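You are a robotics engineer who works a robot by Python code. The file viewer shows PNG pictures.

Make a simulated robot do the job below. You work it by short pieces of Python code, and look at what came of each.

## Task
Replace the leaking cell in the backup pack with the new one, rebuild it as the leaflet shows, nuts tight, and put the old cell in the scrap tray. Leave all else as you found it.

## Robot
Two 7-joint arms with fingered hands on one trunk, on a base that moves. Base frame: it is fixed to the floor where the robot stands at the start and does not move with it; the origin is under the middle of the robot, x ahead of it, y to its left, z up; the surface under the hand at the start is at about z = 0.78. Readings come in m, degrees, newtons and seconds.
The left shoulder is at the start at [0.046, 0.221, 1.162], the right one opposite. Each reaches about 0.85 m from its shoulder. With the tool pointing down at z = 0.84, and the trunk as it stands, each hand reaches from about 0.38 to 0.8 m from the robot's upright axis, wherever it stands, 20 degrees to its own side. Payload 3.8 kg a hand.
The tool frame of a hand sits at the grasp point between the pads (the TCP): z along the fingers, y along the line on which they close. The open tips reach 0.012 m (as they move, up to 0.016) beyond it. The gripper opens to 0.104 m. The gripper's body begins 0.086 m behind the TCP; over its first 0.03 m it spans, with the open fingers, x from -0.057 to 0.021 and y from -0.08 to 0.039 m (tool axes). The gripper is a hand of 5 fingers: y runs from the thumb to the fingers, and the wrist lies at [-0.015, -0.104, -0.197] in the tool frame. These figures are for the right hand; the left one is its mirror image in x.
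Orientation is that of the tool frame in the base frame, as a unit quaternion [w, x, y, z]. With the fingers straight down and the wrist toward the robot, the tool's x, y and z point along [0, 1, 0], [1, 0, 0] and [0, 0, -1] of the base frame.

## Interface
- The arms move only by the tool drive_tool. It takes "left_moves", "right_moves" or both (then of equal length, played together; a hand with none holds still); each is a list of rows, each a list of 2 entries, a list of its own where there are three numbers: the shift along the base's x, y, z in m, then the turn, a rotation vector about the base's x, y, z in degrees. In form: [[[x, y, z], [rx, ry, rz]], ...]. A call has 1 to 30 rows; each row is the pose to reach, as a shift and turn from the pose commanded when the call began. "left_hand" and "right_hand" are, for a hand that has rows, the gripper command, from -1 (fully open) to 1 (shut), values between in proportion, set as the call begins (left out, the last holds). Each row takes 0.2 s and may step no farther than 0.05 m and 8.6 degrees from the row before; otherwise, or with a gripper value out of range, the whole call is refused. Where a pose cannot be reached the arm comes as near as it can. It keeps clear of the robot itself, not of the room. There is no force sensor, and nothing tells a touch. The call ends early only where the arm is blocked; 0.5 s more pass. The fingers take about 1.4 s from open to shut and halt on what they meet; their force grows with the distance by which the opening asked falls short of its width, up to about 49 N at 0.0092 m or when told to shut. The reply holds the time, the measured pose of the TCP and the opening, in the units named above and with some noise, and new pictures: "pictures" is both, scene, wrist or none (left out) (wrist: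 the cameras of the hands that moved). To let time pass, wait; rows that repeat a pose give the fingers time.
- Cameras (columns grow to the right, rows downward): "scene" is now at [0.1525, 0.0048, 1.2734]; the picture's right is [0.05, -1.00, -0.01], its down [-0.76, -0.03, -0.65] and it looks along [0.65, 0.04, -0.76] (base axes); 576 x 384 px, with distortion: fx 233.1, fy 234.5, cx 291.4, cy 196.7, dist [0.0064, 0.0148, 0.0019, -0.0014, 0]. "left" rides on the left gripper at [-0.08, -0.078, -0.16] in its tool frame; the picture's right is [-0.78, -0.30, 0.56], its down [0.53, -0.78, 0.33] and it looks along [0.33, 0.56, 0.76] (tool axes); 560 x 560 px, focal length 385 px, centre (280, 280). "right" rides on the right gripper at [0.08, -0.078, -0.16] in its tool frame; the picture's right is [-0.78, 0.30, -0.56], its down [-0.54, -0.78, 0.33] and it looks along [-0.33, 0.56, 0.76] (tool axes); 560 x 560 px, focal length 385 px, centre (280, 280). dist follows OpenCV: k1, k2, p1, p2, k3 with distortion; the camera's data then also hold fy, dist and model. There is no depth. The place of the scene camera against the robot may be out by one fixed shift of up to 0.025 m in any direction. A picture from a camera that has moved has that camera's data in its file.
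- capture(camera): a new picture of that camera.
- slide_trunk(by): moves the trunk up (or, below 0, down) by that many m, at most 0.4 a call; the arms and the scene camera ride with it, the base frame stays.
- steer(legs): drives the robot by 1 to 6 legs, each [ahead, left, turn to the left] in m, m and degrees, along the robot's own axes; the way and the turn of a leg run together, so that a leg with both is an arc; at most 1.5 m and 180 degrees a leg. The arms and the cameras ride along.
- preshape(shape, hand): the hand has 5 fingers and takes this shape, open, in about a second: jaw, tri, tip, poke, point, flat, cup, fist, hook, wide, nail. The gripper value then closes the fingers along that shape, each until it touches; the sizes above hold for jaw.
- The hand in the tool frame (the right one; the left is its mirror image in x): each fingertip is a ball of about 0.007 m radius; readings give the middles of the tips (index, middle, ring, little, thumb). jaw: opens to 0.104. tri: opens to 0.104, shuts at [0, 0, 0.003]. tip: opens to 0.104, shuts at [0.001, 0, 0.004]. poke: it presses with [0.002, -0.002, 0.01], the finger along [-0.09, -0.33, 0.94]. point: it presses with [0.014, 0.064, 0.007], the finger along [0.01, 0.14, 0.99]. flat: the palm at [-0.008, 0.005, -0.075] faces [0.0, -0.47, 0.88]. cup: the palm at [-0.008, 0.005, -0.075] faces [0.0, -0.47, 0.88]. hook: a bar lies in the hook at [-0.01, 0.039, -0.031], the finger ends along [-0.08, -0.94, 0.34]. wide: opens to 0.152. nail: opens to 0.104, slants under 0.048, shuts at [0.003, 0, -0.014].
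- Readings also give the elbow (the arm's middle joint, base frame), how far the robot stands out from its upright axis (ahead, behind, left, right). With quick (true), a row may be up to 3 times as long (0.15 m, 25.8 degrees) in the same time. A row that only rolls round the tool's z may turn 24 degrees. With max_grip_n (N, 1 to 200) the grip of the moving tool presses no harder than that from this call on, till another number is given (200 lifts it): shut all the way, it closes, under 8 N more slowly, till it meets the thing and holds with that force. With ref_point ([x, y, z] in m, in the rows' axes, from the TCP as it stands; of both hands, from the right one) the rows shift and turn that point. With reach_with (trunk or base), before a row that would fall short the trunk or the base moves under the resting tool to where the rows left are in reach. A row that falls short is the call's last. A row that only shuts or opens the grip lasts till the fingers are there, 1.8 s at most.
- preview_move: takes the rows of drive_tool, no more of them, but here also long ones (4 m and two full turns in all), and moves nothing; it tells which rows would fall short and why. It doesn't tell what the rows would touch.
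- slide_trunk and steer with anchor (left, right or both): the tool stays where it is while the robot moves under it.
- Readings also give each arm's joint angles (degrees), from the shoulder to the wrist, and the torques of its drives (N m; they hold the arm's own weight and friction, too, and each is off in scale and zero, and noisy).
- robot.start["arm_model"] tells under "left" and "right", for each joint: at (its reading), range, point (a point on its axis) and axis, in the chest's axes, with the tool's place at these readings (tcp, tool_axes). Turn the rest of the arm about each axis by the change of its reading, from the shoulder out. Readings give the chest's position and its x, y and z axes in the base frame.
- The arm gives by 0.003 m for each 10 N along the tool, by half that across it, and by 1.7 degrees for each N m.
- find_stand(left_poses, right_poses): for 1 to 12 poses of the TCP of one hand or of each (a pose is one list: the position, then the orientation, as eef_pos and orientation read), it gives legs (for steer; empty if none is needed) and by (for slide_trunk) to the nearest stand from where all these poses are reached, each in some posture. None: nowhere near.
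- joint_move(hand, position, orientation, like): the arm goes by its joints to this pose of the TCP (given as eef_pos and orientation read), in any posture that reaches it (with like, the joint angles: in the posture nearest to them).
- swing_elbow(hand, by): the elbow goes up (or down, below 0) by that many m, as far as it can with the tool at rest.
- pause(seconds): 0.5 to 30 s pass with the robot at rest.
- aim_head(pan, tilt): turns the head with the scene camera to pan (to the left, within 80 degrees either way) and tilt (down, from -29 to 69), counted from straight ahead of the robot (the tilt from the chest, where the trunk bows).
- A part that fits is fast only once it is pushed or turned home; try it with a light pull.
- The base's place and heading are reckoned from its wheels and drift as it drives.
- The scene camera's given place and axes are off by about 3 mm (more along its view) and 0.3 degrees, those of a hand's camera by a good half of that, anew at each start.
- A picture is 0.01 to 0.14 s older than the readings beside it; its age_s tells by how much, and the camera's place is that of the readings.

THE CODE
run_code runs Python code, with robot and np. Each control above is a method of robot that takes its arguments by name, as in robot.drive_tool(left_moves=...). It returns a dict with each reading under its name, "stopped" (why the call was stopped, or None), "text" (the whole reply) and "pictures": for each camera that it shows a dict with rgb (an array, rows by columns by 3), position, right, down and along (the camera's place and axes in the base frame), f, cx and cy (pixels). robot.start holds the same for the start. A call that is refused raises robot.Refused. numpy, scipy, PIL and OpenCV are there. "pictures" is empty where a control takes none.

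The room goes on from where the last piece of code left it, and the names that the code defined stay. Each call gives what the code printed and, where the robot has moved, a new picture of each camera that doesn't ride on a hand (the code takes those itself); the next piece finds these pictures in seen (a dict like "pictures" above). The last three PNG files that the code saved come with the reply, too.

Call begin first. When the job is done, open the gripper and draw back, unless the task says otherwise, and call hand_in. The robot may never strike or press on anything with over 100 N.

Request:
begin()

```text
The code runs in /workdir/runs/start0.
clock: 0.0
left_eef_pos: [0.5733, 0.1528, 1.0272]
left_orientation: [0.0, 0.707, 0.707, -0.001]
left_width: 0.1037
left_shape: jaw
left_fingertips: [[-0.006, 0.0576, 0.0033], [0.011, 0.0585, 0.0037], [0.0283, 0.0596, 0.0002], [0.0427, 0.0569, -0.0192], [-0.0003, -0.0596, 0.0024]]
left_joint angles: [52.3, 10.0, -15.9, 103.7, 12.5, -108.6, 18.7]
left_joint torques: [10.08, -1.66, 1.01, 6.74, -0.37, 0.73, 0.24]
left_elbow: [0.2703, 0.2653, 0.9812]
right_eef_pos: [0.538, -0.2673, 1.0659]
right_orientation: [0.0, 0.708, 0.706, 0.0]
right_width: 0.1036
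right_shape: jaw
right_fingertips: [[0.0062, 0.0581, 0.0025], [-0.0109, 0.0587, 0.0045], [-0.0281, 0.0591, 0.0005], [-0.0426, 0.0565, -0.0186], [0.0004, -0.0591, 0.0023]]
right_joint angles: [69.5, 58.4, -39.3, 110.2, 60.1, -91.1, 37.4]
right_joint torques: [13.73, 4.68, 8.22, 1.2, -0.41, 0.42, -0.01]
right_elbow: [0.2067, -0.4604, 1.1053]
trunk travel left (down, up): [-0.239, 0.217]
robot x, y, heading: [-0.0001, -0.0037, -0.1]
stands out: [0.649, 0.316, 0.325, 0.539]
chest position: [0.0064, -0.0009, 1.1672]
chest axes: [[0.9922, 0.0, -0.1248], [0.0, 1.0, 0.0001], [0.1248, -0.0001, 0.9922]]
head pan, tilt: [2.7, 42.4]
at 0 s; pictures: scene
```

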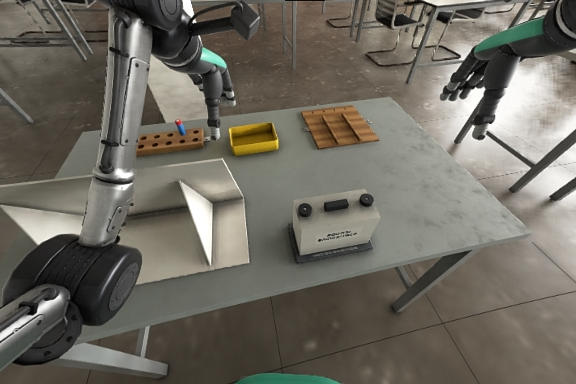

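```python
from PIL import Image
import cv2, json
def save(p, name, scale=2, crop=None):
    im = p['rgb'] if isinstance(p, dict) else p
    if crop is not None:
        x0,y0,x1,y1 = crop
        im = im[y0:y1, x0:x1]
    im = cv2.resize(np.ascontiguousarray(im), None, fx=scale, fy=scale, interpolation=cv2.INTER_CUBIC)
    Image.fromarray(im).save(name)
print(robot.start.keys())
print(robot.start['text'])
print(robot.start['arm_model'])
s = robot.capture(camera='scene')
print(s.keys())
print({k:v for k,v in s['pictures']['scene'].items() if k!='rgb'})
save(s['pictures']['scene'],'s.png',3)
l = robot.capture(camera='left'); r = robot.capture(camera='right')
save(l['pictures']['left'],'l.png',2); save(r['pictures']['right'],'r.png',2)
print({k:v for k,v in l['pictures']['left'].items() if k!='rgb'})
```

```text
dict_keys(['stopped', 'text', 'clock', 'left_eef_pos', 'left_orientation', 'left_width', 'left_shape', 'left_fingertips', 'left_joint angles', 'left_joint torques', 'left_elbow', 'right_eef_pos', 'right_orientation', 'right_width', 'right_shape', 'right_fingertips', 'right_joint angles', 'right_joint torques', 'right_elbow', 'trunk travel left (down, up)', 'robot x, y, heading', 'stands out', 'chest position', 'chest axes', 'head pan, tilt', 'pictures', 'arm_model'])
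clock: 0.0
left_eef_pos: [0.5733, 0.1528, 1.0272]
left_orientation: [0.0, 0.707, 0.707, -0.001]
left_width: 0.1037
left_shape: jaw
left_fingertips: [[-0.006, 0.0576, 0.0033], [0.011, 0.0585, 0.0037], [0.0283, 0.0596, 0.0002], [0.0427, 0.0569, -0.0192], [-0.0003, -0.0596, 0.0024]]
left_joint angles: [52.3, 10.0, -15.9, 103.7, 12.5, -108.6, 18.7]
left_joint torques: [10.08, -1.66, 1.01, 6.74, -0.37, 0.73, 0.24]
left_elbow: [0.2703, 0.2653, 0.9812]
right_eef_pos: [0.538, -0.2673, 1.0659]
right_orientation: [0.0, 0.708, 0.706, 0.0]
right_width: 0.1036
right_shape: jaw
right_fingertips: [[0.0062, 0.0581, 0.0025], [-0.0109, 0.0587, 0.0045], [-0.0281, 0.0591, 0.0005], [-0.0426, 0.0565, -0.0186], [0.0004, -0.0591, 0.0023]]
right_joint angles: [69.5, 58.4, -39.3, 110.2, 60.1, -91.1, 37.4]
right_joint torques: [13.73, 4.68, 8.22, 1.2, -0.41, 0.42, -0.01]
right_elbow: [0.2067, -0.4604, 1.1053]
trunk travel left (down, up): [-0.239, 0.217]
robot x, y, heading: [-0.0001, -0.0037, -0.1]
stands out: [0.649, 0.316, 0.325, 0.539]
chest position: [0.0064, -0.0009, 1.1672]
chest axes: [[0.9922, 0.0, -0.1248], [0.0, 1.0, 0.0001], [0.1248, -0.0001, 0.9922]]
head pan, tilt: [2.7, 42.4]
{'left': {'at': [52.31, 10.04, -15.89, 103.75, 12.48, -108.57, 18.67], 'range': [[-66.0, 170.0], [-23.0, 147.0], [-147.0, 147.0], [2.0, 144.0], [-164.0, 164.0], [-115.0, 115.0], [-172.0, 172.0]], 'point': [[0.0397, 0.1521, 0.0002], [0.0397, 0.2212, 0.0002], [0.1079, 0.2364, -0.0525], [0.2858, 0.2641, -0.1539], [0.3569, 0.2354, -0.0764], [0.4511, 0.1677, 0.1141], [0.4894, 0.1677, 0.0747]], 'axis': [[0.0, -1.0, 0.0001], [0.6111, 0.0, 0.7915], [-0.7794, -0.1743, 0.6018], [-0.0346, -0.9471, -0.3192], [-0.4224, 0.3033, -0.8541], [-0.2295, -0.9474, -0.223], [-0.6967, 0.0, 0.7173]], 'slides': [False, False, False, False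, False, False, False], 'tcp': [0.5793, 0.1527, -0.0685], 'tool_axes': [[-0.0002, 1.0, -0.0001], [0.9922, 0.0002, 0.1247], [0.1247, -0.0001, -0.9922]]}, 'right': {'at': [69.5, 58.37, -39.27, 110.23, 60.09, -91.06, 37.35], 'range': [[-66.0, 170.0], [-23.0, 147.0], [-147.0, 147.0], [2.0, 144.0], [-164.0, 164.0], [-115.0, 115.0], [-172.0, 172.0]], 'point': [[0.0397, -0.152, 0.0002], [0.0397, -0.221, 0.0002], [0.0827, -0.2956, -0.0158], [0.2061, -0.4599, -0.0375], [0.2862, -0.4165, 0.0224], [0.4107, -0.2814, 0.1489], [0.449, -0.2814, 0.1094]], 'axis': [[0.0, -1.0, 0.0001], [-0.35, 0.0, -0.9368], [0.4913, -0.8514, -0.1835], [-0.396, -0.406, 0.8236], [0.558, 0.6059, 0.567], [0.4347, -0.7954, 0.4223], [0.6964, -0.0003, -0.7176]], 'slides': [False, False, False, False, False, False, False], 'tcp': [0.5388, -0.2664, -0.0338], 'tool_axes': [[0.0009, 1.0, 0.0004], [0.9922, -0.0009, 0.1243], [0.1243, 0.0003, -0.9922]]}}
dict_keys(['stopped', 'text', 'taken', 'pictures'])
{'position': array([0.1525, 0.0048, 1.2734]), 'right': array([ 0.0473, -0.9989, -0.006 ]), 'down': array([-0.7599, -0.0321, -0.6493]), 'along': array([ 0.6483,  0.0353, -0.7605]), 'f': 233.1, 'cx': 291.4, 'cy': 196.7, 'fy': 234.5, 'dist': array([ 0.0064,  0.0148,  0.0019, -0.0014,  0.    ]), 'model': 'radial', 'age_s': 0.087}
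{'position': array([0.4947, 0.0721, 1.187 ]), 'right': array([-0.2957, -0.7767, -0.5562]), 'down': array([-0.7771,  0.5342, -0.3328]), 'along': array([ 0.5556,  0.3338, -0.7615]), 'f': 384.9, 'cx': 280.0, 'cy': 280.0, 'age_s': 0.083}
at 0 s; pictures: s.png, l.png, r.png
```

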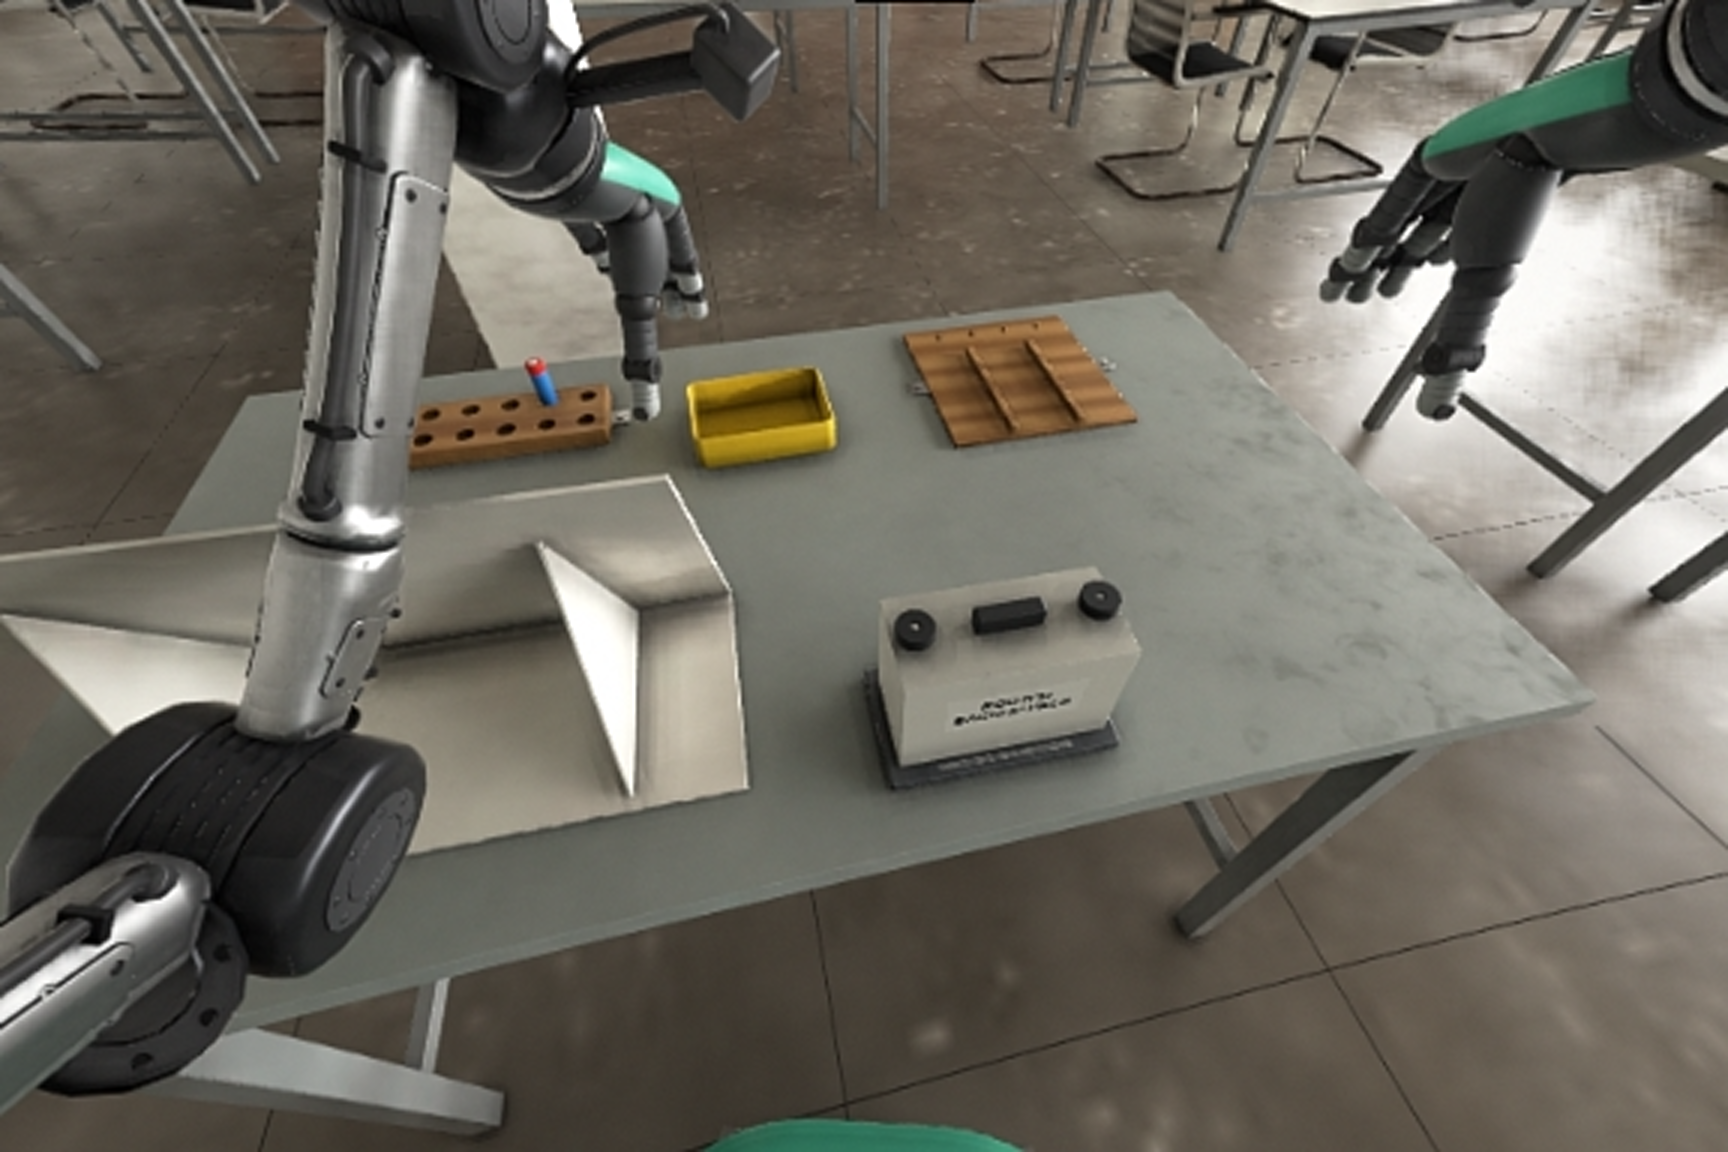

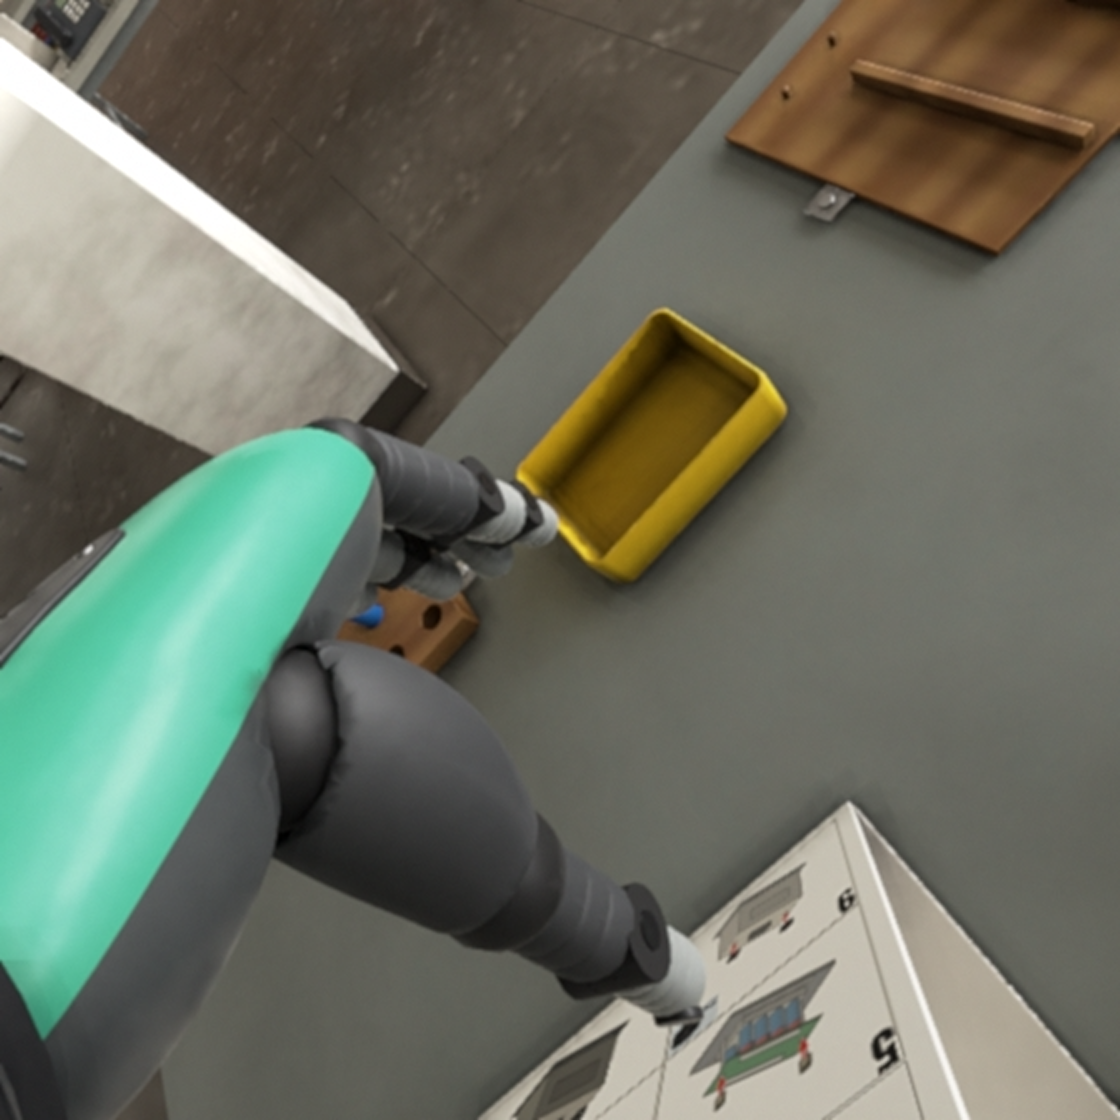

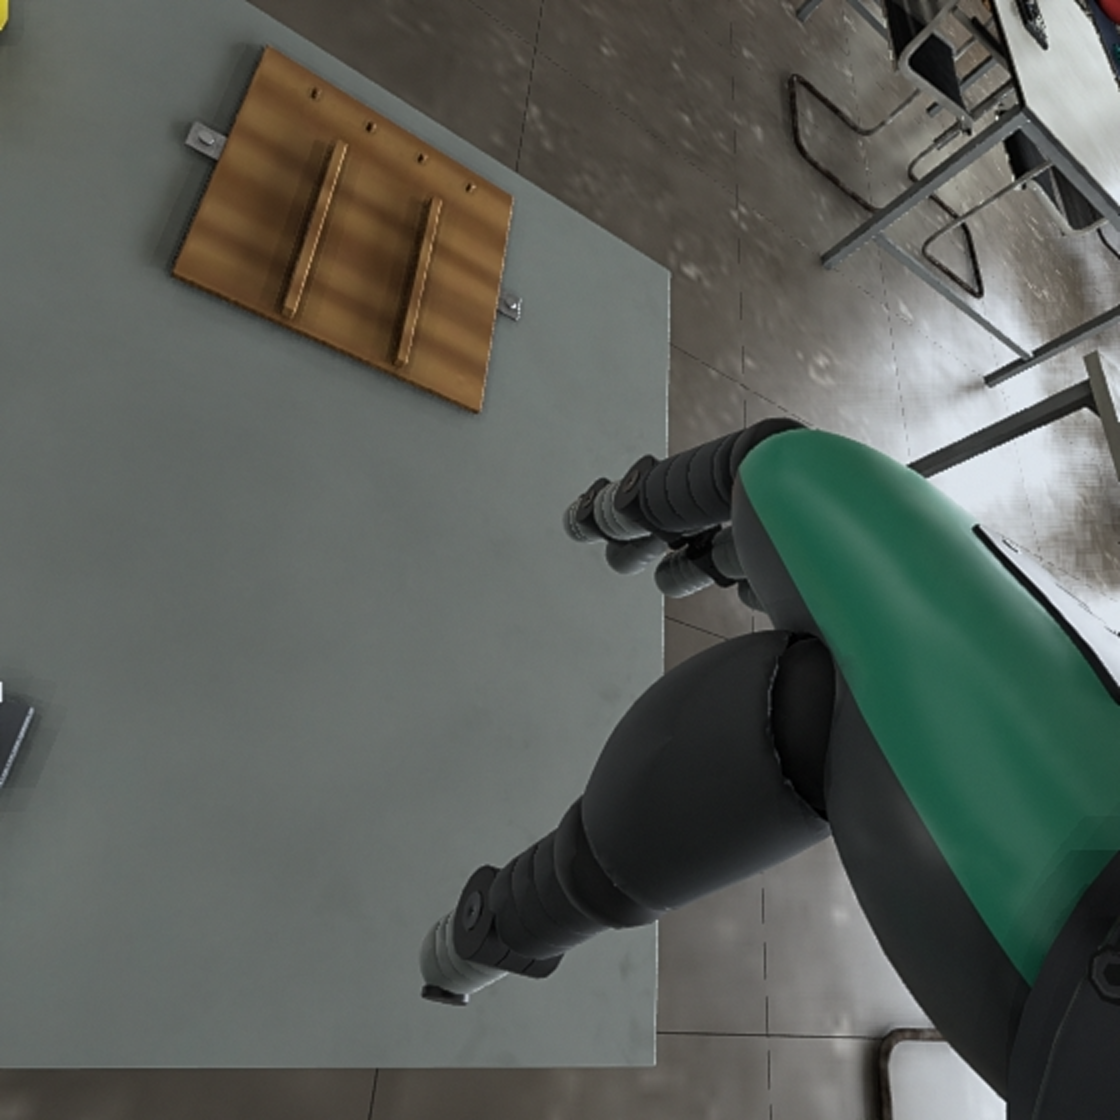

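```python
from scipy.spatial.transform import Rotation as Rot
np.set_printoptions(precision=4, suppress=True, linewidth=160)
def ray(p,u,v):
    fy = p.get('fy',p['f'])
    if 'dist' in p and p['dist'] is not None:
        K=np.array([[p['f'],0,p['cx']],[0,fy,p['cy']],[0,0,1.]])
        xy=cv2.undistortPoints(np.array([[[u,v]]],float),K,np.array(p['dist'],float))[0,0]
    else:
        xy=[(u-p['cx'])/p['f'],(v-p['cy'])/fy]
    d=np.array(p['right'])*xy[0]+np.array(p['down'])*xy[1]+np.array(p['along'])
    return np.array(p['position']), d/np.linalg.norm(d)
def bp(p,u,v,z=0.78):
    o,d=ray(p,u,v); t=(z-o[2])/d[2]; return o+t*d
def proj(p,X):
    X=np.atleast_2d(np.array(X,float))-np.array(p['position'])
    c=np.stack([X@np.array(p['right']),X@np.array(p['down']),X@np.array(p['along'])],1)
    fy=p.get('fy',p['f'])
    K=np.array([[p['f'],0,p['cx']],[0,fy,p['cy']],[0,0,1.]])
    dist=np.array(p['dist'],float) if 'dist' in p else np.zeros(5)
    uv,_=cv2.projectPoints(c,np.zeros(3),np.zeros(3),K,dist)
    return uv[:,0,:].squeeze()
def tri(obs):
    A=np.zeros((3,3));b=np.zeros(3)
    for p,u,v in obs:
        o,d=ray(p,u,v); M=np.eye(3)-np.outer(d,d); A+=M; b+=M@o
    X=np.linalg.solve(A,b)
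    res=[np.linalg.norm(np.cross(X-ray(p,u,v)[0],ray(p,u,v)[1])) for p,u,v in obs]
    return X,np.array(res)
S0=s['pictures']['scene']; L0=l['pictures']['left']; R0=r['pictures']['right']
for n,(u,v) in dict(tabFR=(1170,291),tabNR=(1594,701),tabFL=(247,397),tabnear=(240,1010),packNL=(892,787),packNR=(1118,745),packFL=(865,672),easelNR=(748,788),easelFR=(731,592),trayNL=(705,466),trayNR=(836,447),woodNL=(955,446),woodNR=(1137,421),woodFL=(905,336),woodFR=(1058,317),rackNR=(611,441)).items():
    print(n,bp(S0,u/3,v/3))
print('wood NL',tri([(S0,955/3,446/3),(L0,997/2,252/2),(R0,173/2,272/2)]))
print('wood FL',tri([(S0,905/3,336/3),(L0,727/2,138/2),(R0,266/2,46/2)]))
print('table FR',tri([(S0,1170/3,291/3),(R0,670/2,270/2)]))
print('table NR',tri([(S0,1594/3,701/3),(R0,656/2,1065/2)]))
print('easel top',tri([(S0,667/3,476/3),(L0,850/2,802/2)]))
print('easel far bottom',tri([(S0,731/3,592/3),(L0,850/2,802/2)]))
```

```text
tabFR [ 1.1571 -0.3736  0.78  ]
tabNR [ 0.4832 -0.553   0.78  ]
tabFL [0.8451 0.7916 0.78  ]
tabnear [0.2258 0.3955 0.78  ]
packNL [0.3815 0.0052 0.78  ]
packNR [ 0.4239 -0.1695  0.78  ]
packFL [0.4826 0.0312 0.78  ]
easelNR [0.3761 0.1127 0.78  ]
easelFR [0.5653 0.1601 0.78  ]
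trayNL [0.7427 0.221  0.78  ]
trayNR [0.7813 0.0805 0.78  ]
woodNL [ 0.7886 -0.0531  0.78  ]
woodNR [ 0.8433 -0.2659  0.78  ]
woodFL [1.0203 0.0073 0.78  ]
woodFR [ 1.078  -0.2034  0.78  ]
rackNR [0.7817 0.3364 0.78  ]
wood NL (array([ 0.7974, -0.0606,  0.7778]), array([0.0078, 0.0062, 0.0034]))
wood FL (array([1.0271, 0.0026, 0.7798]), array([0.0057, 0.0047, 0.0023]))
table FR (array([ 1.2131, -0.3935,  0.7536]), array([0.0014, 0.0014]))
table NR (array([ 0.5042, -0.5922,  0.7489]), array([0.0029, 0.0029]))
easel top (array([0.531 , 0.1438, 0.9507]), array([0.0267, 0.0267]))
easel far bottom (array([0.5708, 0.1572, 0.7737]), array([0.0048, 0.0048]))
at 0 s; pictures: none, as the robot has not moved
```

```python
import time
from scipy.optimize import least_squares
AM=robot.start['arm_model']
def q2R(q): return Rot.from_quat([q[1],q[2],q[3],q[0]]).as_matrix()
def R2q(R):
    x,y,z,w=Rot.from_matrix(R).as_quat(); return [float(w),float(x),float(y),float(z)]
ST=dict(robot.start)
def fk(hand,ang,st=None,full=False):
    st=st or ST
    m=AM[hand]; R=np.eye(3); t=np.zeros(3); pts=[]
    for i in range(7):
        a=np.array(m['axis'][i]); a=a/np.linalg.norm(a); p=np.array(m['point'][i])
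        pts.append(R@p+t)
        Ri=Rot.from_rotvec(a*np.radians(ang[i]-m['at'][i])).as_matrix()
        t=R@(p-Ri@p)+t; R=R@Ri
    P=R@np.array(m['tcp'])+t; Rt=R@np.array(m['tool_axes']).T
    C=np.array(st['chest axes']).T; c=np.array(st['chest position'])
    if full: return C@P+c, C@Rt, np.array([C@p+c for p in pts])
    return C@P+c, C@Rt
print(fk('left',ST['left_joint angles'],full=True)); print(fk('right',ST['right_joint angles']))
def ik(hand,P,R,q0=None,st=None,n=1,w=0.0005):
    rg=np.array(AM[hand]['range']); best=[]
    for k in range(n):
        q=np.array(q0 if q0 is not None else (st or ST)[hand+'_joint angles'],float) if k==0 else np.random.uniform(rg[:,0]*0.8,rg[:,1]*0.8)
        q=np.clip(q,rg[:,0]+2.1,rg[:,1]-2.1); qr=q.copy()
        def f(q):
            p,r=fk(hand,q,st); return np.r_[(p-P),0.2*Rot.from_matrix(r@R.T).as_rotvec(),w*np.radians(q-qr)]
        so=least_squares(f,q,bounds=(rg[:,0]+2,rg[:,1]-2),max_nfev=60,x_scale=50)
        best.append((np.linalg.norm(so.fun[:6]),so.x))
    best.sort(key=lambda b:b[0]); return best
# easel top
o,d=ray(S0,667/3,476/3); a=bp(S0,731/3,592/3); b=bp(S0,748/3,788/3)
n=np.cross(a-b,[0,0,1]); t=((a-o)@n)/(d@n); print('easel top',o+t*d)
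print('left end',bp(S0,0,560/3,z=(o+t*d)[2]))
```

```text
(array([0.5725, 0.1515, 1.0266]), array([[-0.0001,  1.    , -0.0017],
       [ 1.    ,  0.0001, -0.0007],
       [-0.0006, -0.0017, -1.    ]]), array([[0.0458, 0.1512, 1.1625],
       [0.0458, 0.2203, 1.1625],
       [0.1069, 0.2354, 1.1016],
       [0.2708, 0.263 , 0.9788],
       [0.351 , 0.2343, 1.0467],
       [0.4684, 0.1666, 1.2239],
       [0.5014, 0.1666, 1.18  ]]))
(array([ 0.5367, -0.2677,  1.0661]), array([[ 0.0026,  1.    , -0.0018],
       [ 1.    , -0.0026,  0.0004],
       [ 0.0003, -0.0018, -1.    ]]))
easel top [0.4215 0.1241 1.0414]
left end [0.3525 0.3992 1.0414]
at 0 s; pictures: none, as the robot has not moved
```

```python
def upd(r):
    for k,v in r.items():
        if k not in('pictures','text','stopped'): ST[k]=v
    if r.get('stopped'): print('STOPPED:',r['stopped'])
    return r
r=upd(robot.slide_trunk(by=0.2)); print(r['text'])
L1=robot.capture(camera='left')['pictures']['left']; S1=robot.capture(camera='scene')['pictures']['scene']
save(L1,'l.png',2); save(S1,'s.png',3)
```

```text
clock: 3.1
left_eef_pos: [0.5729, 0.1529, 1.2246]
left_orientation: [-0.001, 0.707, 0.707, -0.001]
left_width: 0.1037
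left_shape: jaw
left_fingertips: [[-0.006, 0.0576, 0.0033], [0.011, 0.0585, 0.0037], [0.0283, 0.0596, 0.0002], [0.0427, 0.0569, -0.0192], [-0.0003, -0.0596, 0.0024]]
left_joint angles: [48.5, 8.2, -15.6, 94.5, 11.1, -103.4, 16.5]
left_joint torques: [10.94, -1.64, 1.09, 7.88, -0.28, 0.6, 0.24]
left_elbow: [0.2468, 0.2552, 1.1951]
right_eef_pos: [0.5369, -0.2664, 1.2641]
right_orientation: [-0.002, 0.708, 0.707, -0.001]
right_width: 0.1036
right_shape: jaw
right_fingertips: [[0.0062, 0.0581, 0.0025], [-0.0109, 0.0587, 0.0045], [-0.0281, 0.0591, 0.0005], [-0.0426, 0.0565, -0.0186], [0.0004, -0.0591, 0.0023]]
right_joint angles: [57.6, 47.0, -30.6, 102.0, 50.4, -95.1, 29.7]
right_joint torques: [16.1, 4.09, 7.41, 1.95, -0.27, 0.4, -0.05]
right_elbow: [0.2, -0.4266, 1.2763]
trunk travel left (down, up): [-0.439, 0.017]
robot x, y, heading: [-0.0001, -0.0037, -0.1]
stands out: [0.65, 0.316, 0.316, 0.504]
chest position: [-0.0287, -0.0012, 1.3679]
chest axes: [[1.0, 0.0, -0.0019], [0.0, 1.0, 0.0002], [0.0019, -0.0002, 1.0]]
head pan, tilt: [2.7, 42.4]
at 3 s; pictures: scene, l.png, s.png
```

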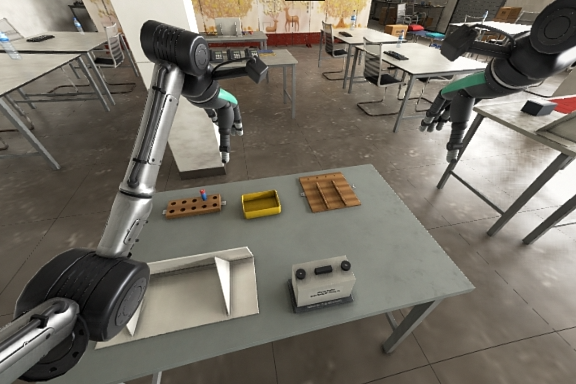

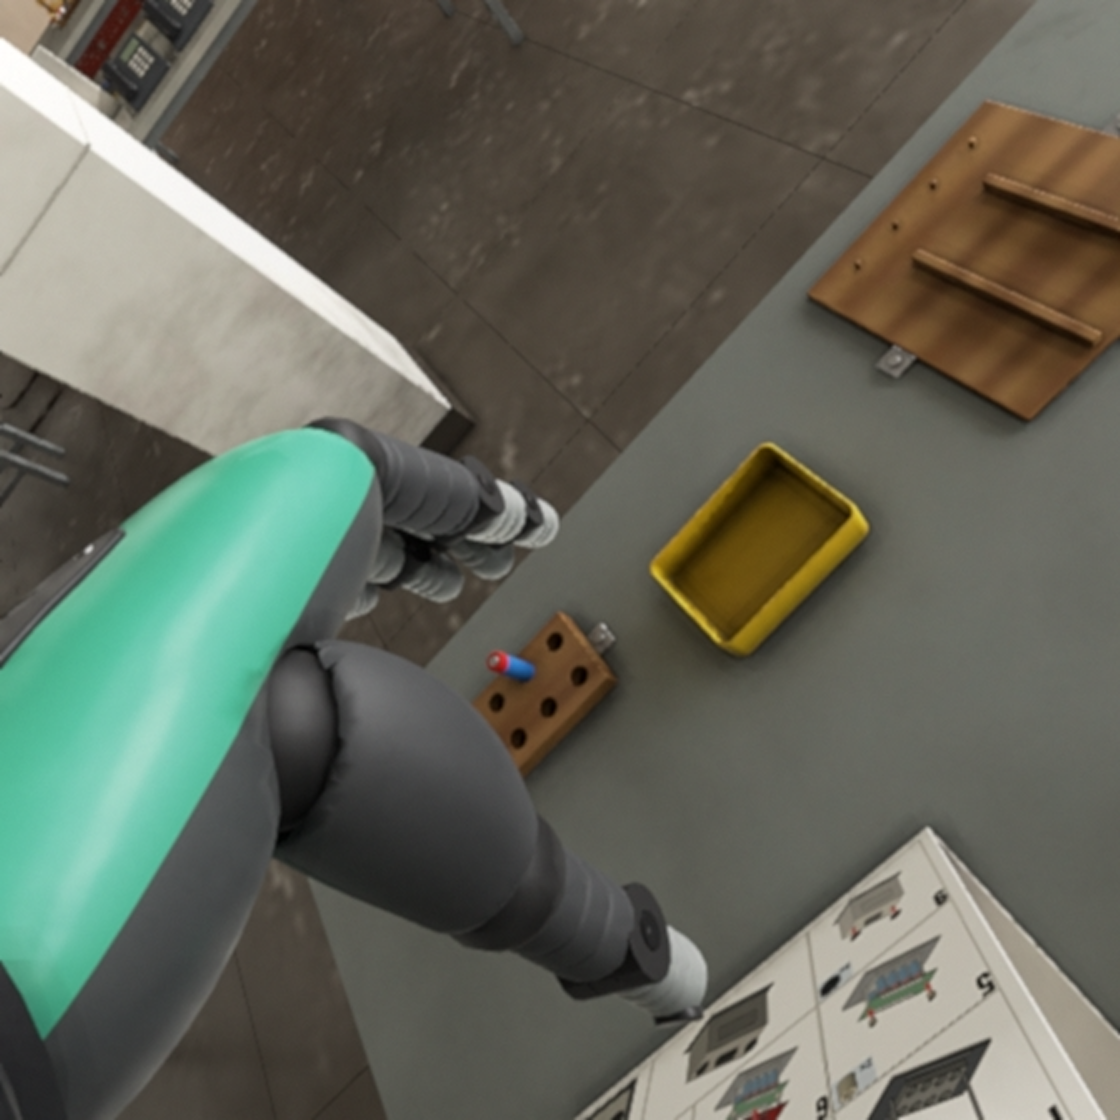

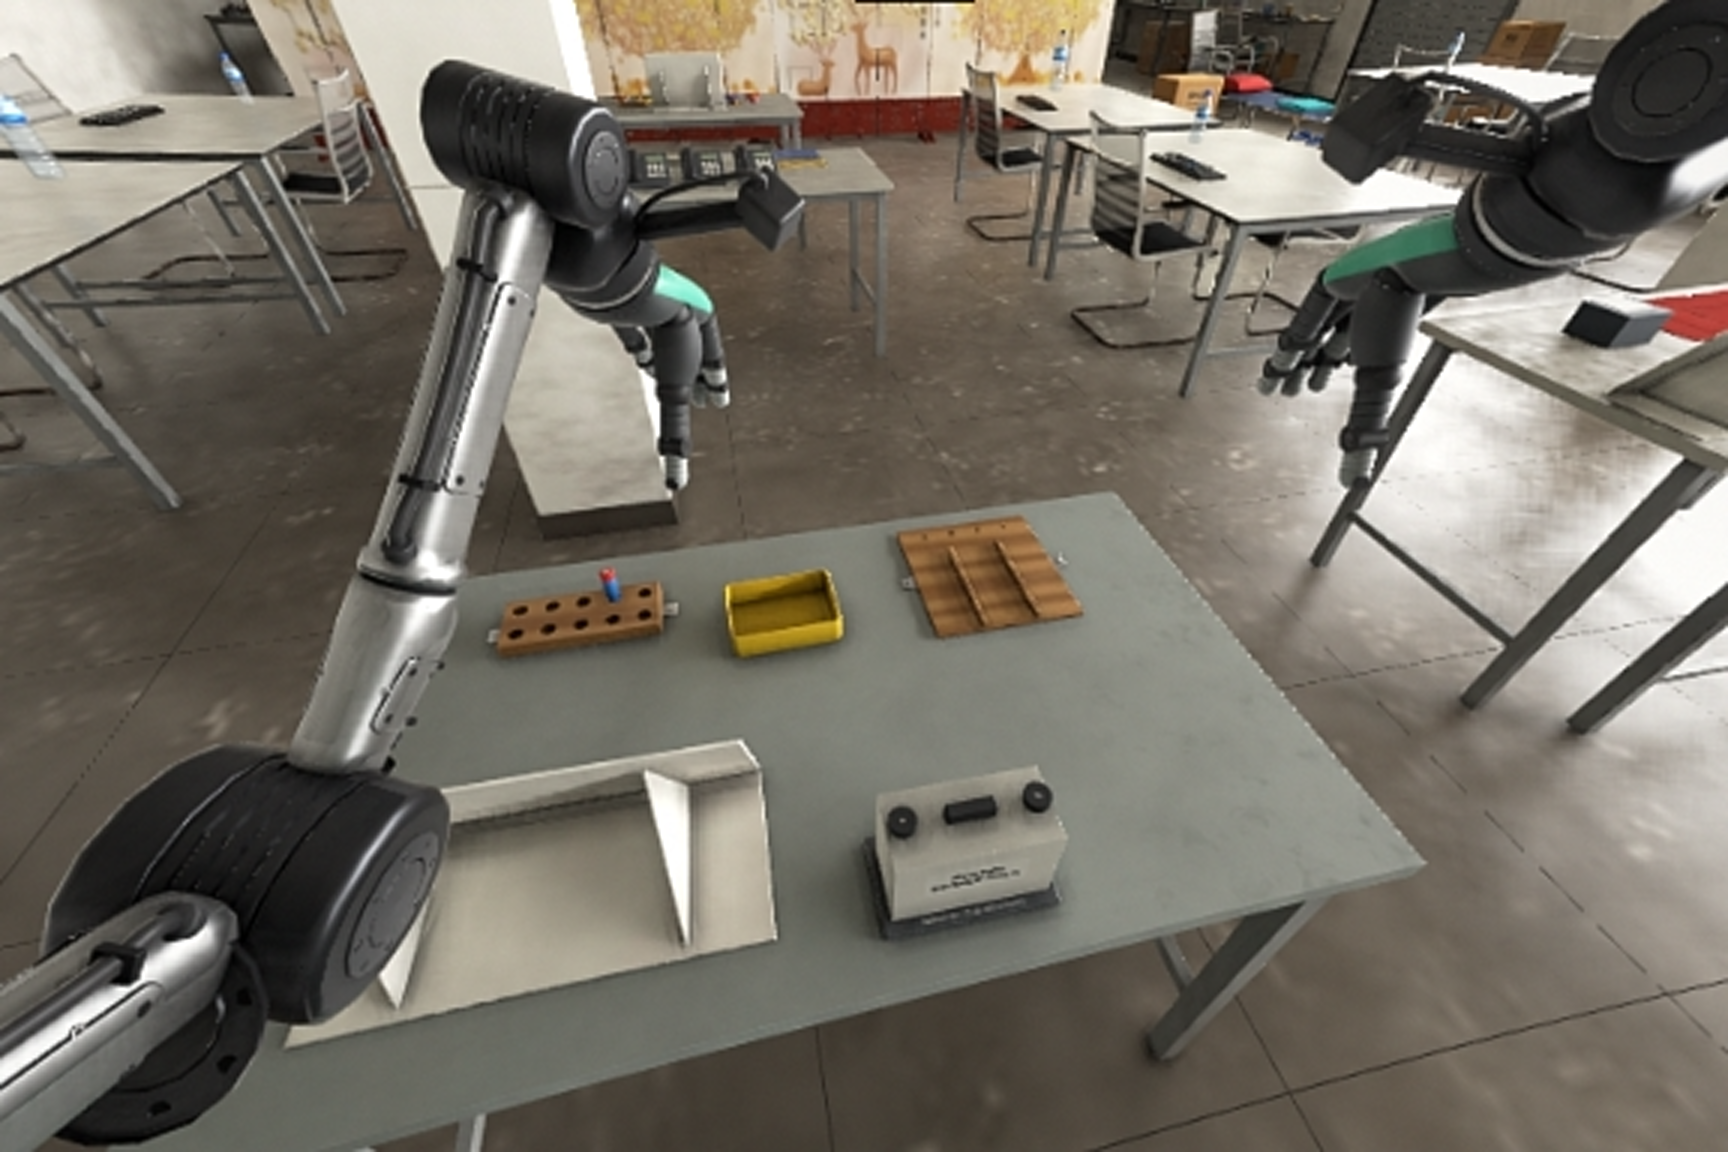

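```python
print('easel top',tri([(S0,667/3,476/3),(S1,741/3,740/3)]))
print('easel far bottom',tri([(S0,731/3,592/3),(S1,761/3,768/3),(L0,850/2,802/2),(L1,927/2,828/2)]))
print('easel near R',tri([(S0,748/3,788/3),(S1,776/3,938/3)]))
print('easel near L',bp(S1,286/3,1047/3,0.76))
print('nutL',tri([(S0,915/3,627/3),(S1,902/3,820/3)]))
print('nutR',tri([(S0,1100/3,598/3),(S1,1038/3,796/3)]))
print('cell top',tri([(S0,535/3,362/3),(S1,607/3,573/3),(L1,495/2,661/2)]))
print('wood NL',tri([(L0,997/2,252/2),(L1,1029/2,419/2),(R0,173/2,272/2)]))
print('wood FL',tri([(L0,727/2,138/2),(L1,809/2,295/2),(R0,266/2,46/2)]))
print('wood NL S',tri([(S0,955/3,446/3),(S1,937/3,637/3)]))
print('tab NR',tri([(S0,1594/3,701/3),(S1,1424/3,863/3),(R0,656/2,1065/2)]))
CAM={'left':dict(p=np.array([-0.08,-0.078,-0.16])),'right':dict(p=np.array([0.08,-0.078,-0.16]))}
for h,p in (('left',L0),('right',R0)):
    Rt=q2R(robot.start[h+'_orientation']); 
    CAM[h]['p']=Rt.T@(p['position']-np.array(robot.start[h+'_eef_pos']))
    CAM[h]['R']=Rt.T@np.stack([p['right'],p['down'],p['along']],1)
print(CAM)
```

```text
easel top (array([0.4155, 0.1215, 1.0465]), array([0., 0.]))
easel far bottom (array([0.5704, 0.1572, 0.7733]), array([0.0048, 0.0049, 0.0048, 0.0048]))
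easel near R (array([0.3795, 0.1146, 0.7721]), array([0.0003, 0.0003]))
easel near L [0.2784 0.5381 0.76  ]
nutL (array([ 0.4335, -0.0056,  0.908 ]), array([0.0009, 0.0009]))
nutR (array([ 0.464 , -0.1317,  0.9077]), array([0.0003, 0.0003]))
cell top (array([0.8365, 0.4162, 0.84  ]), array([0.0047, 0.0042, 0.0068]))
wood NL (array([ 0.7911, -0.0639,  0.7883]), array([0.0011, 0.0008, 0.0019]))
wood FL (array([ 1.0169, -0.0009,  0.7892]), array([0.0006, 0.0007, 0.0012]))
wood NL S (array([ 0.7803, -0.0513,  0.7865]), array([0.0011, 0.0011]))
tab NR (array([ 0.5022, -0.5833,  0.7539]), array([0.0012, 0.0057, 0.0062]))
{'left': {'p': array([-0.0809, -0.0788, -0.1596]), 'R': array([[-0.7759,  0.5347,  0.3349],
       [-0.2949, -0.7766,  0.5567],
       [ 0.5577,  0.3331,  0.7602]])}, 'right': {'p': array([ 0.0803, -0.0776, -0.1604]), 'R': array([[-0.7763, -0.5361, -0.3316],
       [ 0.2983, -0.776 ,  0.5557],
       [-0.5553,  0.3325,  0.7623]])}}
at 3 s; pictures: none, as the robot has not moved
```

```python
def campose(hand,C,look,roll):
    a=np.array(look,float)-np.array(C,float); a/=np.linalg.norm(a)
    ref=np.array([0,0,1.]) if abs(a[2])<0.98 else np.array([1.,0,0])
    rt=np.cross(a,ref); rt/=np.linalg.norm(rt); dn=np.cross(a,rt)
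    Rc=np.stack([rt,dn,a],1)@Rot.from_euler('z',roll,degrees=True).as_matrix()
    Rt=Rc@CAM[hand]['R'].T
    return np.array(C)-Rt@CAM[hand]['p'],Rt
ctr=np.array([0.443,0.345,0.91])
t0=time.time(); out=[]
for el in (50,65):
  for az in (14,-20):
    for roll in range(0,360,30):
        d=np.array([np.cos(np.radians(el))*np.cos(np.radians(az)),np.cos(np.radians(el))*np.sin(np.radians(az)),np.sin(np.radians(el))])
        P,R=campose('left',ctr+0.36*d,ctr,roll)
        b=ik('left',P,R,n=2)[0]
        if b[0]<0.005:
            pts=fk('left',b[1],full=True)[2]
            print(el,az,roll,round(b[0],4),P,b[1].round(0),'elb',pts[3],'wr',pts[5])
print(time.time()-t0)
```

```text
50 14 120 0.0 [0.5442 0.3373 1.0481] [ 69.   5.  43.  28. 136. 110. -96.] elb [0.2884 0.2651 1.2834] wr [0.5975 0.3765 1.2617]
50 14 150 0.004 [0.5309 0.3461 1.0571] [  73.   21.  -15.   11.   27. -106.   64.] elb [0.2825 0.3184 1.3154] wr [0.5871 0.4287 1.2566]
50 -20 60 0.0 [0.5489 0.2756 1.0255] [  92.    8. -145.   36.  119.  -93.  147.] elb [0.3032 0.2435 1.353 ] wr [0.6008 0.1868 1.224 ]
50 -20 90 0.0 [0.5344 0.2743 1.0366] [100. -15. 145.  51.  19.  74. -87.] elb [0.2969 0.1597 1.3957] wr [0.5836 0.2314 1.2504]
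50 -20 120 0.0 [0.5225 0.282  1.0481] [  58.   -8.   33.   48.  -48. -113.   51.] elb [0.2723 0.1969 1.2364] wr [0.5887 0.2847 1.2617]
50 -20 150 0.0011 [0.5165 0.2968 1.0571] [  75.   14.  -35.   11.   34. -106.   40.] elb [0.2949 0.2727 1.3151] wr [0.6132 0.332  1.2554]
65 14 60 0.0 [0.5365 0.3384 1.0535] [  57.  -12.   38.   55.  -60. -113.  136.] elb [0.2666 0.1757 1.2308] wr [0.5768 0.2807 1.2657]
65 14 90 0.0 [0.5229 0.3286 1.0607] [  50.  -15.   37.   73.  -53. -113.  101.] elb [0.2468 0.1629 1.2028] wr [0.5319 0.3067 1.2831]
65 14 120 0.0 [0.5063 0.3278 1.0683] [ 67.  55. -69.  79.  78. -95. 129.] elb [0.1879 0.4449 1.3029] wr [0.504  0.3532 1.2905]
65 14 150 0.0 [0.4911 0.3362 1.0743] [  39.   37.  -13.   74.   49. -113.   85.] elb [0.1821 0.3923 1.2031] wr [0.5004 0.4075 1.286 ]
65 14 180 0.0 [0.4815 0.3516 1.0769] [  46.   36.  -14.   58.   54. -113.   49.] elb [0.2035 0.3875 1.223 ] wr [0.5222 0.4553 1.2708]
65 14 210 0.0006 [0.48   0.3697 1.0755] [  72.   27.  -17.   11.   41. -108.    1.] elb [0.271  0.3442 1.3119] wr [0.5627 0.4834 1.2492]
65 -20 0 0.0 [0.5406 0.3126 1.0471] [  74.   11.  -81.   26.   58. -113. -156.] elb [0.2935 0.2463 1.2927] wr [0.6101 0.1907 1.2212]
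65 -20 30 0.0 [0.5317 0.2967 1.0485] [  47.  -17.   21.   61.  -61. -113.  140.] elb [0.237  0.1468 1.1957] wr [0.56   0.1902 1.2431]
65 -20 60 0.0 [0.5169 0.2872 1.0535] [  39.  -16.   18.   79.  -52. -113.  105.] elb [0.2117 0.1476 1.1665] wr [0.518  0.2169 1.2657]
65 -20 90 0.0 [0.5001 0.2868 1.0607] [  39.  -16.   24.   86.  -46. -113.   71.] elb [0.2101 0.1497 1.1642] wr [0.4953 0.2635 1.2831]
65 -20 120 0.0 [0.4859 0.2954 1.0683] [  42.   39.  -28.   83.   47. -113.   91.] elb [0.1878 0.3927 1.2098] wr [0.4981 0.3177 1.2905]
65 -20 150 0.0 [0.478  0.3108 1.0743] [  47.   37.  -26.   71.   53. -113.   56.] elb [0.2033 0.3869 1.222 ] wr [0.5255 0.3647 1.286 ]
65 -20 180 0.0 [0.4786 0.3289 1.0769] [  60.   33.  -36.   46.   58. -113.   20.] elb [0.2423 0.3646 1.2598] wr [0.5703 0.3921 1.2708]
12.580568075180054
at 3 s; pictures: none, as the robot has not moved
```

```python
CMD={}
def meas(h): return np.array(ST[h+'_eef_pos']),q2R(ST[h+'_orientation'])
def sync(h=None):
    for k in ([h] if h else ['left','right']): CMD[k]=meas(k)
sync()
def mkrows(h,way,step=0.03,astep=7.0):
    P0,R0_=CMD[h]; rows=[]; Pc,Rc=P0,R0_
    for P,R in way:
        P=np.array(Pc if P is None else P,float); R=Rc if R is None else R
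        rv=Rot.from_matrix(R@Rc.T).as_rotvec()
        n=max(1,int(np.ceil(max(np.linalg.norm(P-Pc)/step,np.degrees(np.linalg.norm(rv))/astep)-1e-6)))
        for i in range(1,n+1):
            Pi=Pc+(P-Pc)*i/n; Ri=Rot.from_rotvec(rv*i/n).as_matrix()@Rc
            rows.append((Pi,Ri))
        Pc,Rc=P,R
    return rows
def rel(h,rows):
    P0,R0_=CMD[h]
    return [[[float(x) for x in (P-P0)],[float(x) for x in np.degrees(Rot.from_matrix(R@R0_.T).as_rotvec())]] for P,R in rows]
def path(h,way,step=0.03,astep=7.0,grip=None,force=None,quiet=False,**kw):
    rows=mkrows(h,way,step,astep); r=None
    while rows:
        # keep the turn of a call under 170 degrees
        n=0
        while n<min(30,len(rows)) and np.degrees(Rot.from_matrix(rows[n][1]@CMD[h][1].T).magnitude())<170: n+=1
        ch,rows=rows[:n],rows[n:]
        a={h+'_moves':rel(h,ch)}
        if grip is not None: a[h+'_hand']=float(grip)
        if force is not None: a['max_grip_n']=force
        r=upd(robot.drive_tool(**a,**kw))
        CMD[h]=ch[-1]
        if r.get('stopped'):
            print(r['text']); sync(h); break
    P,R=meas(h)
    if not quiet: print(h,'at',P,'err',(P-CMD[h][0])*1000,'aerr',np.degrees(Rot.from_matrix(R@CMD[h][1].T).as_rotvec()).round(1),'w',ST[h+'_width'],'q',ST[h+'_joint angles'])
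    return r
def go(h,P=None,R=None,**kw): return path(h,[(P,R)],**kw)
def by(h,d,**kw): return go(h,CMD[h][0]+np.array(d,float),None,**kw)
def prev(h,way):
    r=robot.preview_move(**{h+'_moves':rel(h,mkrows(h,way,0.05,8.5)[-30:])}); print(r['text']); return r
def cap(c):
    return robot.capture(camera=c)['pictures'][c]
RD=np.array([[0,1,0],[1,0,0],[0,0,-1.]])
def Rz(a): return Rot.from_euler('z',a,degrees=True).as_matrix()
def Rax(v,a): v=np.array(v,float); return Rot.from_rotvec(v/np.linalg.norm(v)*np.radians(a)).as_matrix()
def dirv(az,el): return np.array([np.cos(np.radians(el))*np.cos(np.radians(az)),np.cos(np.radians(el))*np.sin(np.radians(az)),np.sin(np.radians(el))])
for roll in (150,180,210):
    P,R=campose('left',ctr+0.42*dirv(0,68),ctr+[0.03,0.03,0],roll)
    print(roll,P,R, np.degrees(Rot.from_matrix(R@RD.T).as_rotvec()),ik('left',P,R,n=1))
    prev('left',[(P,R)])
```

```text
150 [0.5093 0.3457 1.1264] [[-0.7962  0.4596 -0.3935]
 [ 0.6033  0.5531 -0.5746]
 [-0.0464 -0.6949 -0.7176]] [-22.6086  39.6213  49.115 ] [(np.float64(3.53804983577802e-06), array([  51.4648,   38.0178,  -20.005 ,   66.7249,   50.2314, -112.9983,   55.9027]))]
every row is in reach
left fingertips at the last pose, as now bent (base frame): [[0.539, 0.372, 1.086], [0.526, 0.383, 1.084], [0.514, 0.396, 1.086], [0.509, 0.414, 1.101], [0.481, 0.312, 1.168]]
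180 [0.5076 0.3638 1.1283] [[-0.4192  0.6117 -0.6709]
 [ 0.8959  0.1589 -0.4149]
 [-0.1472 -0.775  -0.6146]] [-18.969   48.7971  19.5086] [(np.float64(4.329186272060667e-06), array([  65.4446,   32.6552,  -25.9205,   40.2101,   50.4001, -113.    ,   17.5136]))]
every row is in reach
left fingertips at the last pose, as now bent (base frame): [[0.543, 0.366, 1.085], [0.536, 0.381, 1.081], [0.532, 0.398, 1.08], [0.537, 0.419, 1.092], [0.47, 0.353, 1.175]]
210 [0.5147 0.3806 1.1273] [[ 0.0423  0.5536 -0.8317]
 [ 0.955  -0.267  -0.1291]
 [-0.2935 -0.7888 -0.54  ]] [-14.488  55.55  -10.602] [(np.float64(0.022217781916871807), array([  81.5612,   24.988 ,  -49.5433,   10.9165,   61.9603, -107.4932,  -20.2072]))]
left hand would fall short: row 7 (row 7: the arm is stretched; short by 0.033 m and 8.0 degrees; no clear posture reaches the last pose from here; it does with the base 0.1 m ahead and 0.0 to the left; it does with the tool turned by [11.0, -26.0, -10.0] degrees about the base axes; with reach_with the robot looks for a place from which the rows are in reach)
left fingertips at the last pose, as now bent (base frame): [[0.544, 0.359, 1.084], [0.544, 0.375, 1.077], [0.549, 0.391, 1.074], [0.564, 0.409, 1.082], [0.48, 0.396, 1.175]]
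at 3 s; pictures: scene
```

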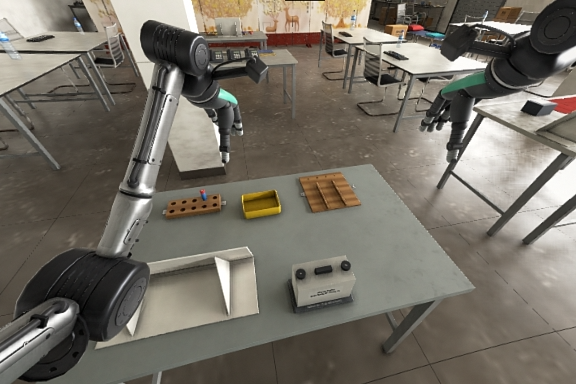

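```python
P,R=campose('left',ctr+0.42*dirv(0,68),ctr+[0.03,0.03,0],180)
go('left',P,R)
L2=cap('left'); save(L2,'l.png',2)
```

```text
left at [0.5077 0.3641 1.1288] err [0.1373 0.283  0.4542] aerr [-0.2  0.  -0.2] w 0.1037 q [64.2, 29.9, -17.8, 40.2, 42.2, -114.9, 15.6]
at 5 s; pictures: scene, l.png
```

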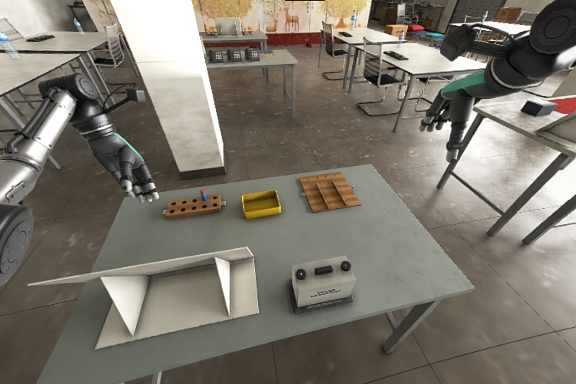

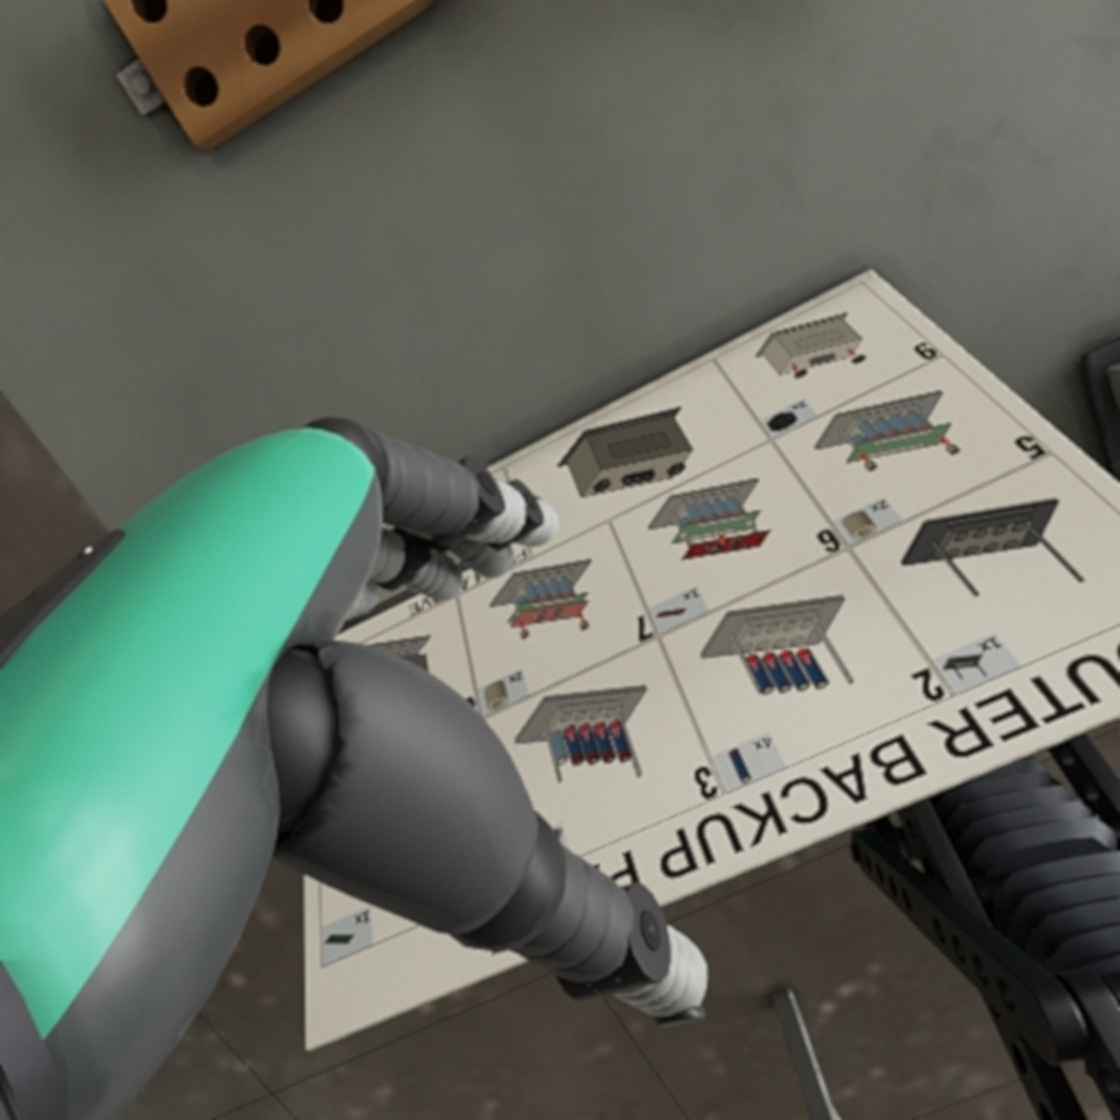

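```python
BL=np.array([0.5704,0.1572,0.7733]); TL=np.array([0.4155,0.1215,1.0465]); TR=bp(L2,305/2,1048/2,1.0465); print(TR,np.linalg.norm(TR-TL),bp(L2,872/2,269/2,0.7733))
bu=(TR-TL)/np.linalg.norm(TR-TL); bv=(BL-TL)/np.linalg.norm(BL-TL); print(bu,bv,bu@bv)
def rect(p,O,u,v,W,H,res=0.0004,interp=cv2.INTER_CUBIC):
    xs=np.arange(0,W,res); ys=np.arange(0,H,res); X,Y=np.meshgrid(xs,ys)
    pts=np.array(O)+X[...,None]*np.array(u)+Y[...,None]*np.array(v)
    uv=proj(p,pts.reshape(-1,3)).reshape(len(ys),len(xs),2).astype(np.float32)
    return cv2.remap(p['rgb'],uv[...,0],uv[...,1],interp)
Image.fromarray(rect(L2,TL-0.01*bu-0.01*bv,bu,bv,0.47,0.34,0.0003)).save('a.png')
P,R=campose('left',ctr+0.42*dirv(0,68)+[-0.05,0.17,-0.02],ctr+[0.0,0.2,0],170)
prev('left',[(P,R)]); print(P)
```

```text
[0.3241 0.5264 1.0465] 0.4150715391926497 [0.5744 0.1438 0.7733]
[-0.2202  0.9755  0.    ] [ 0.4901  0.1129 -0.8643] 0.002279298968999851
left hand would fall short: row 4 (row 4: the arm is stretched; short by 0.019 m and 1.0 degrees; the last pose is in reach with the trunk moved by -0.05 m; with reach_with the robot looks for a place from which the rows are in reach)
left fingertips at the last pose, as now bent (base frame): [[0.5, 0.539, 1.063], [0.491, 0.553, 1.06], [0.485, 0.57, 1.059], [0.487, 0.59, 1.072], [0.425, 0.513, 1.149]]
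[0.4629 0.5301 1.1052]
at 5 s; pictures: scene, a.png
```

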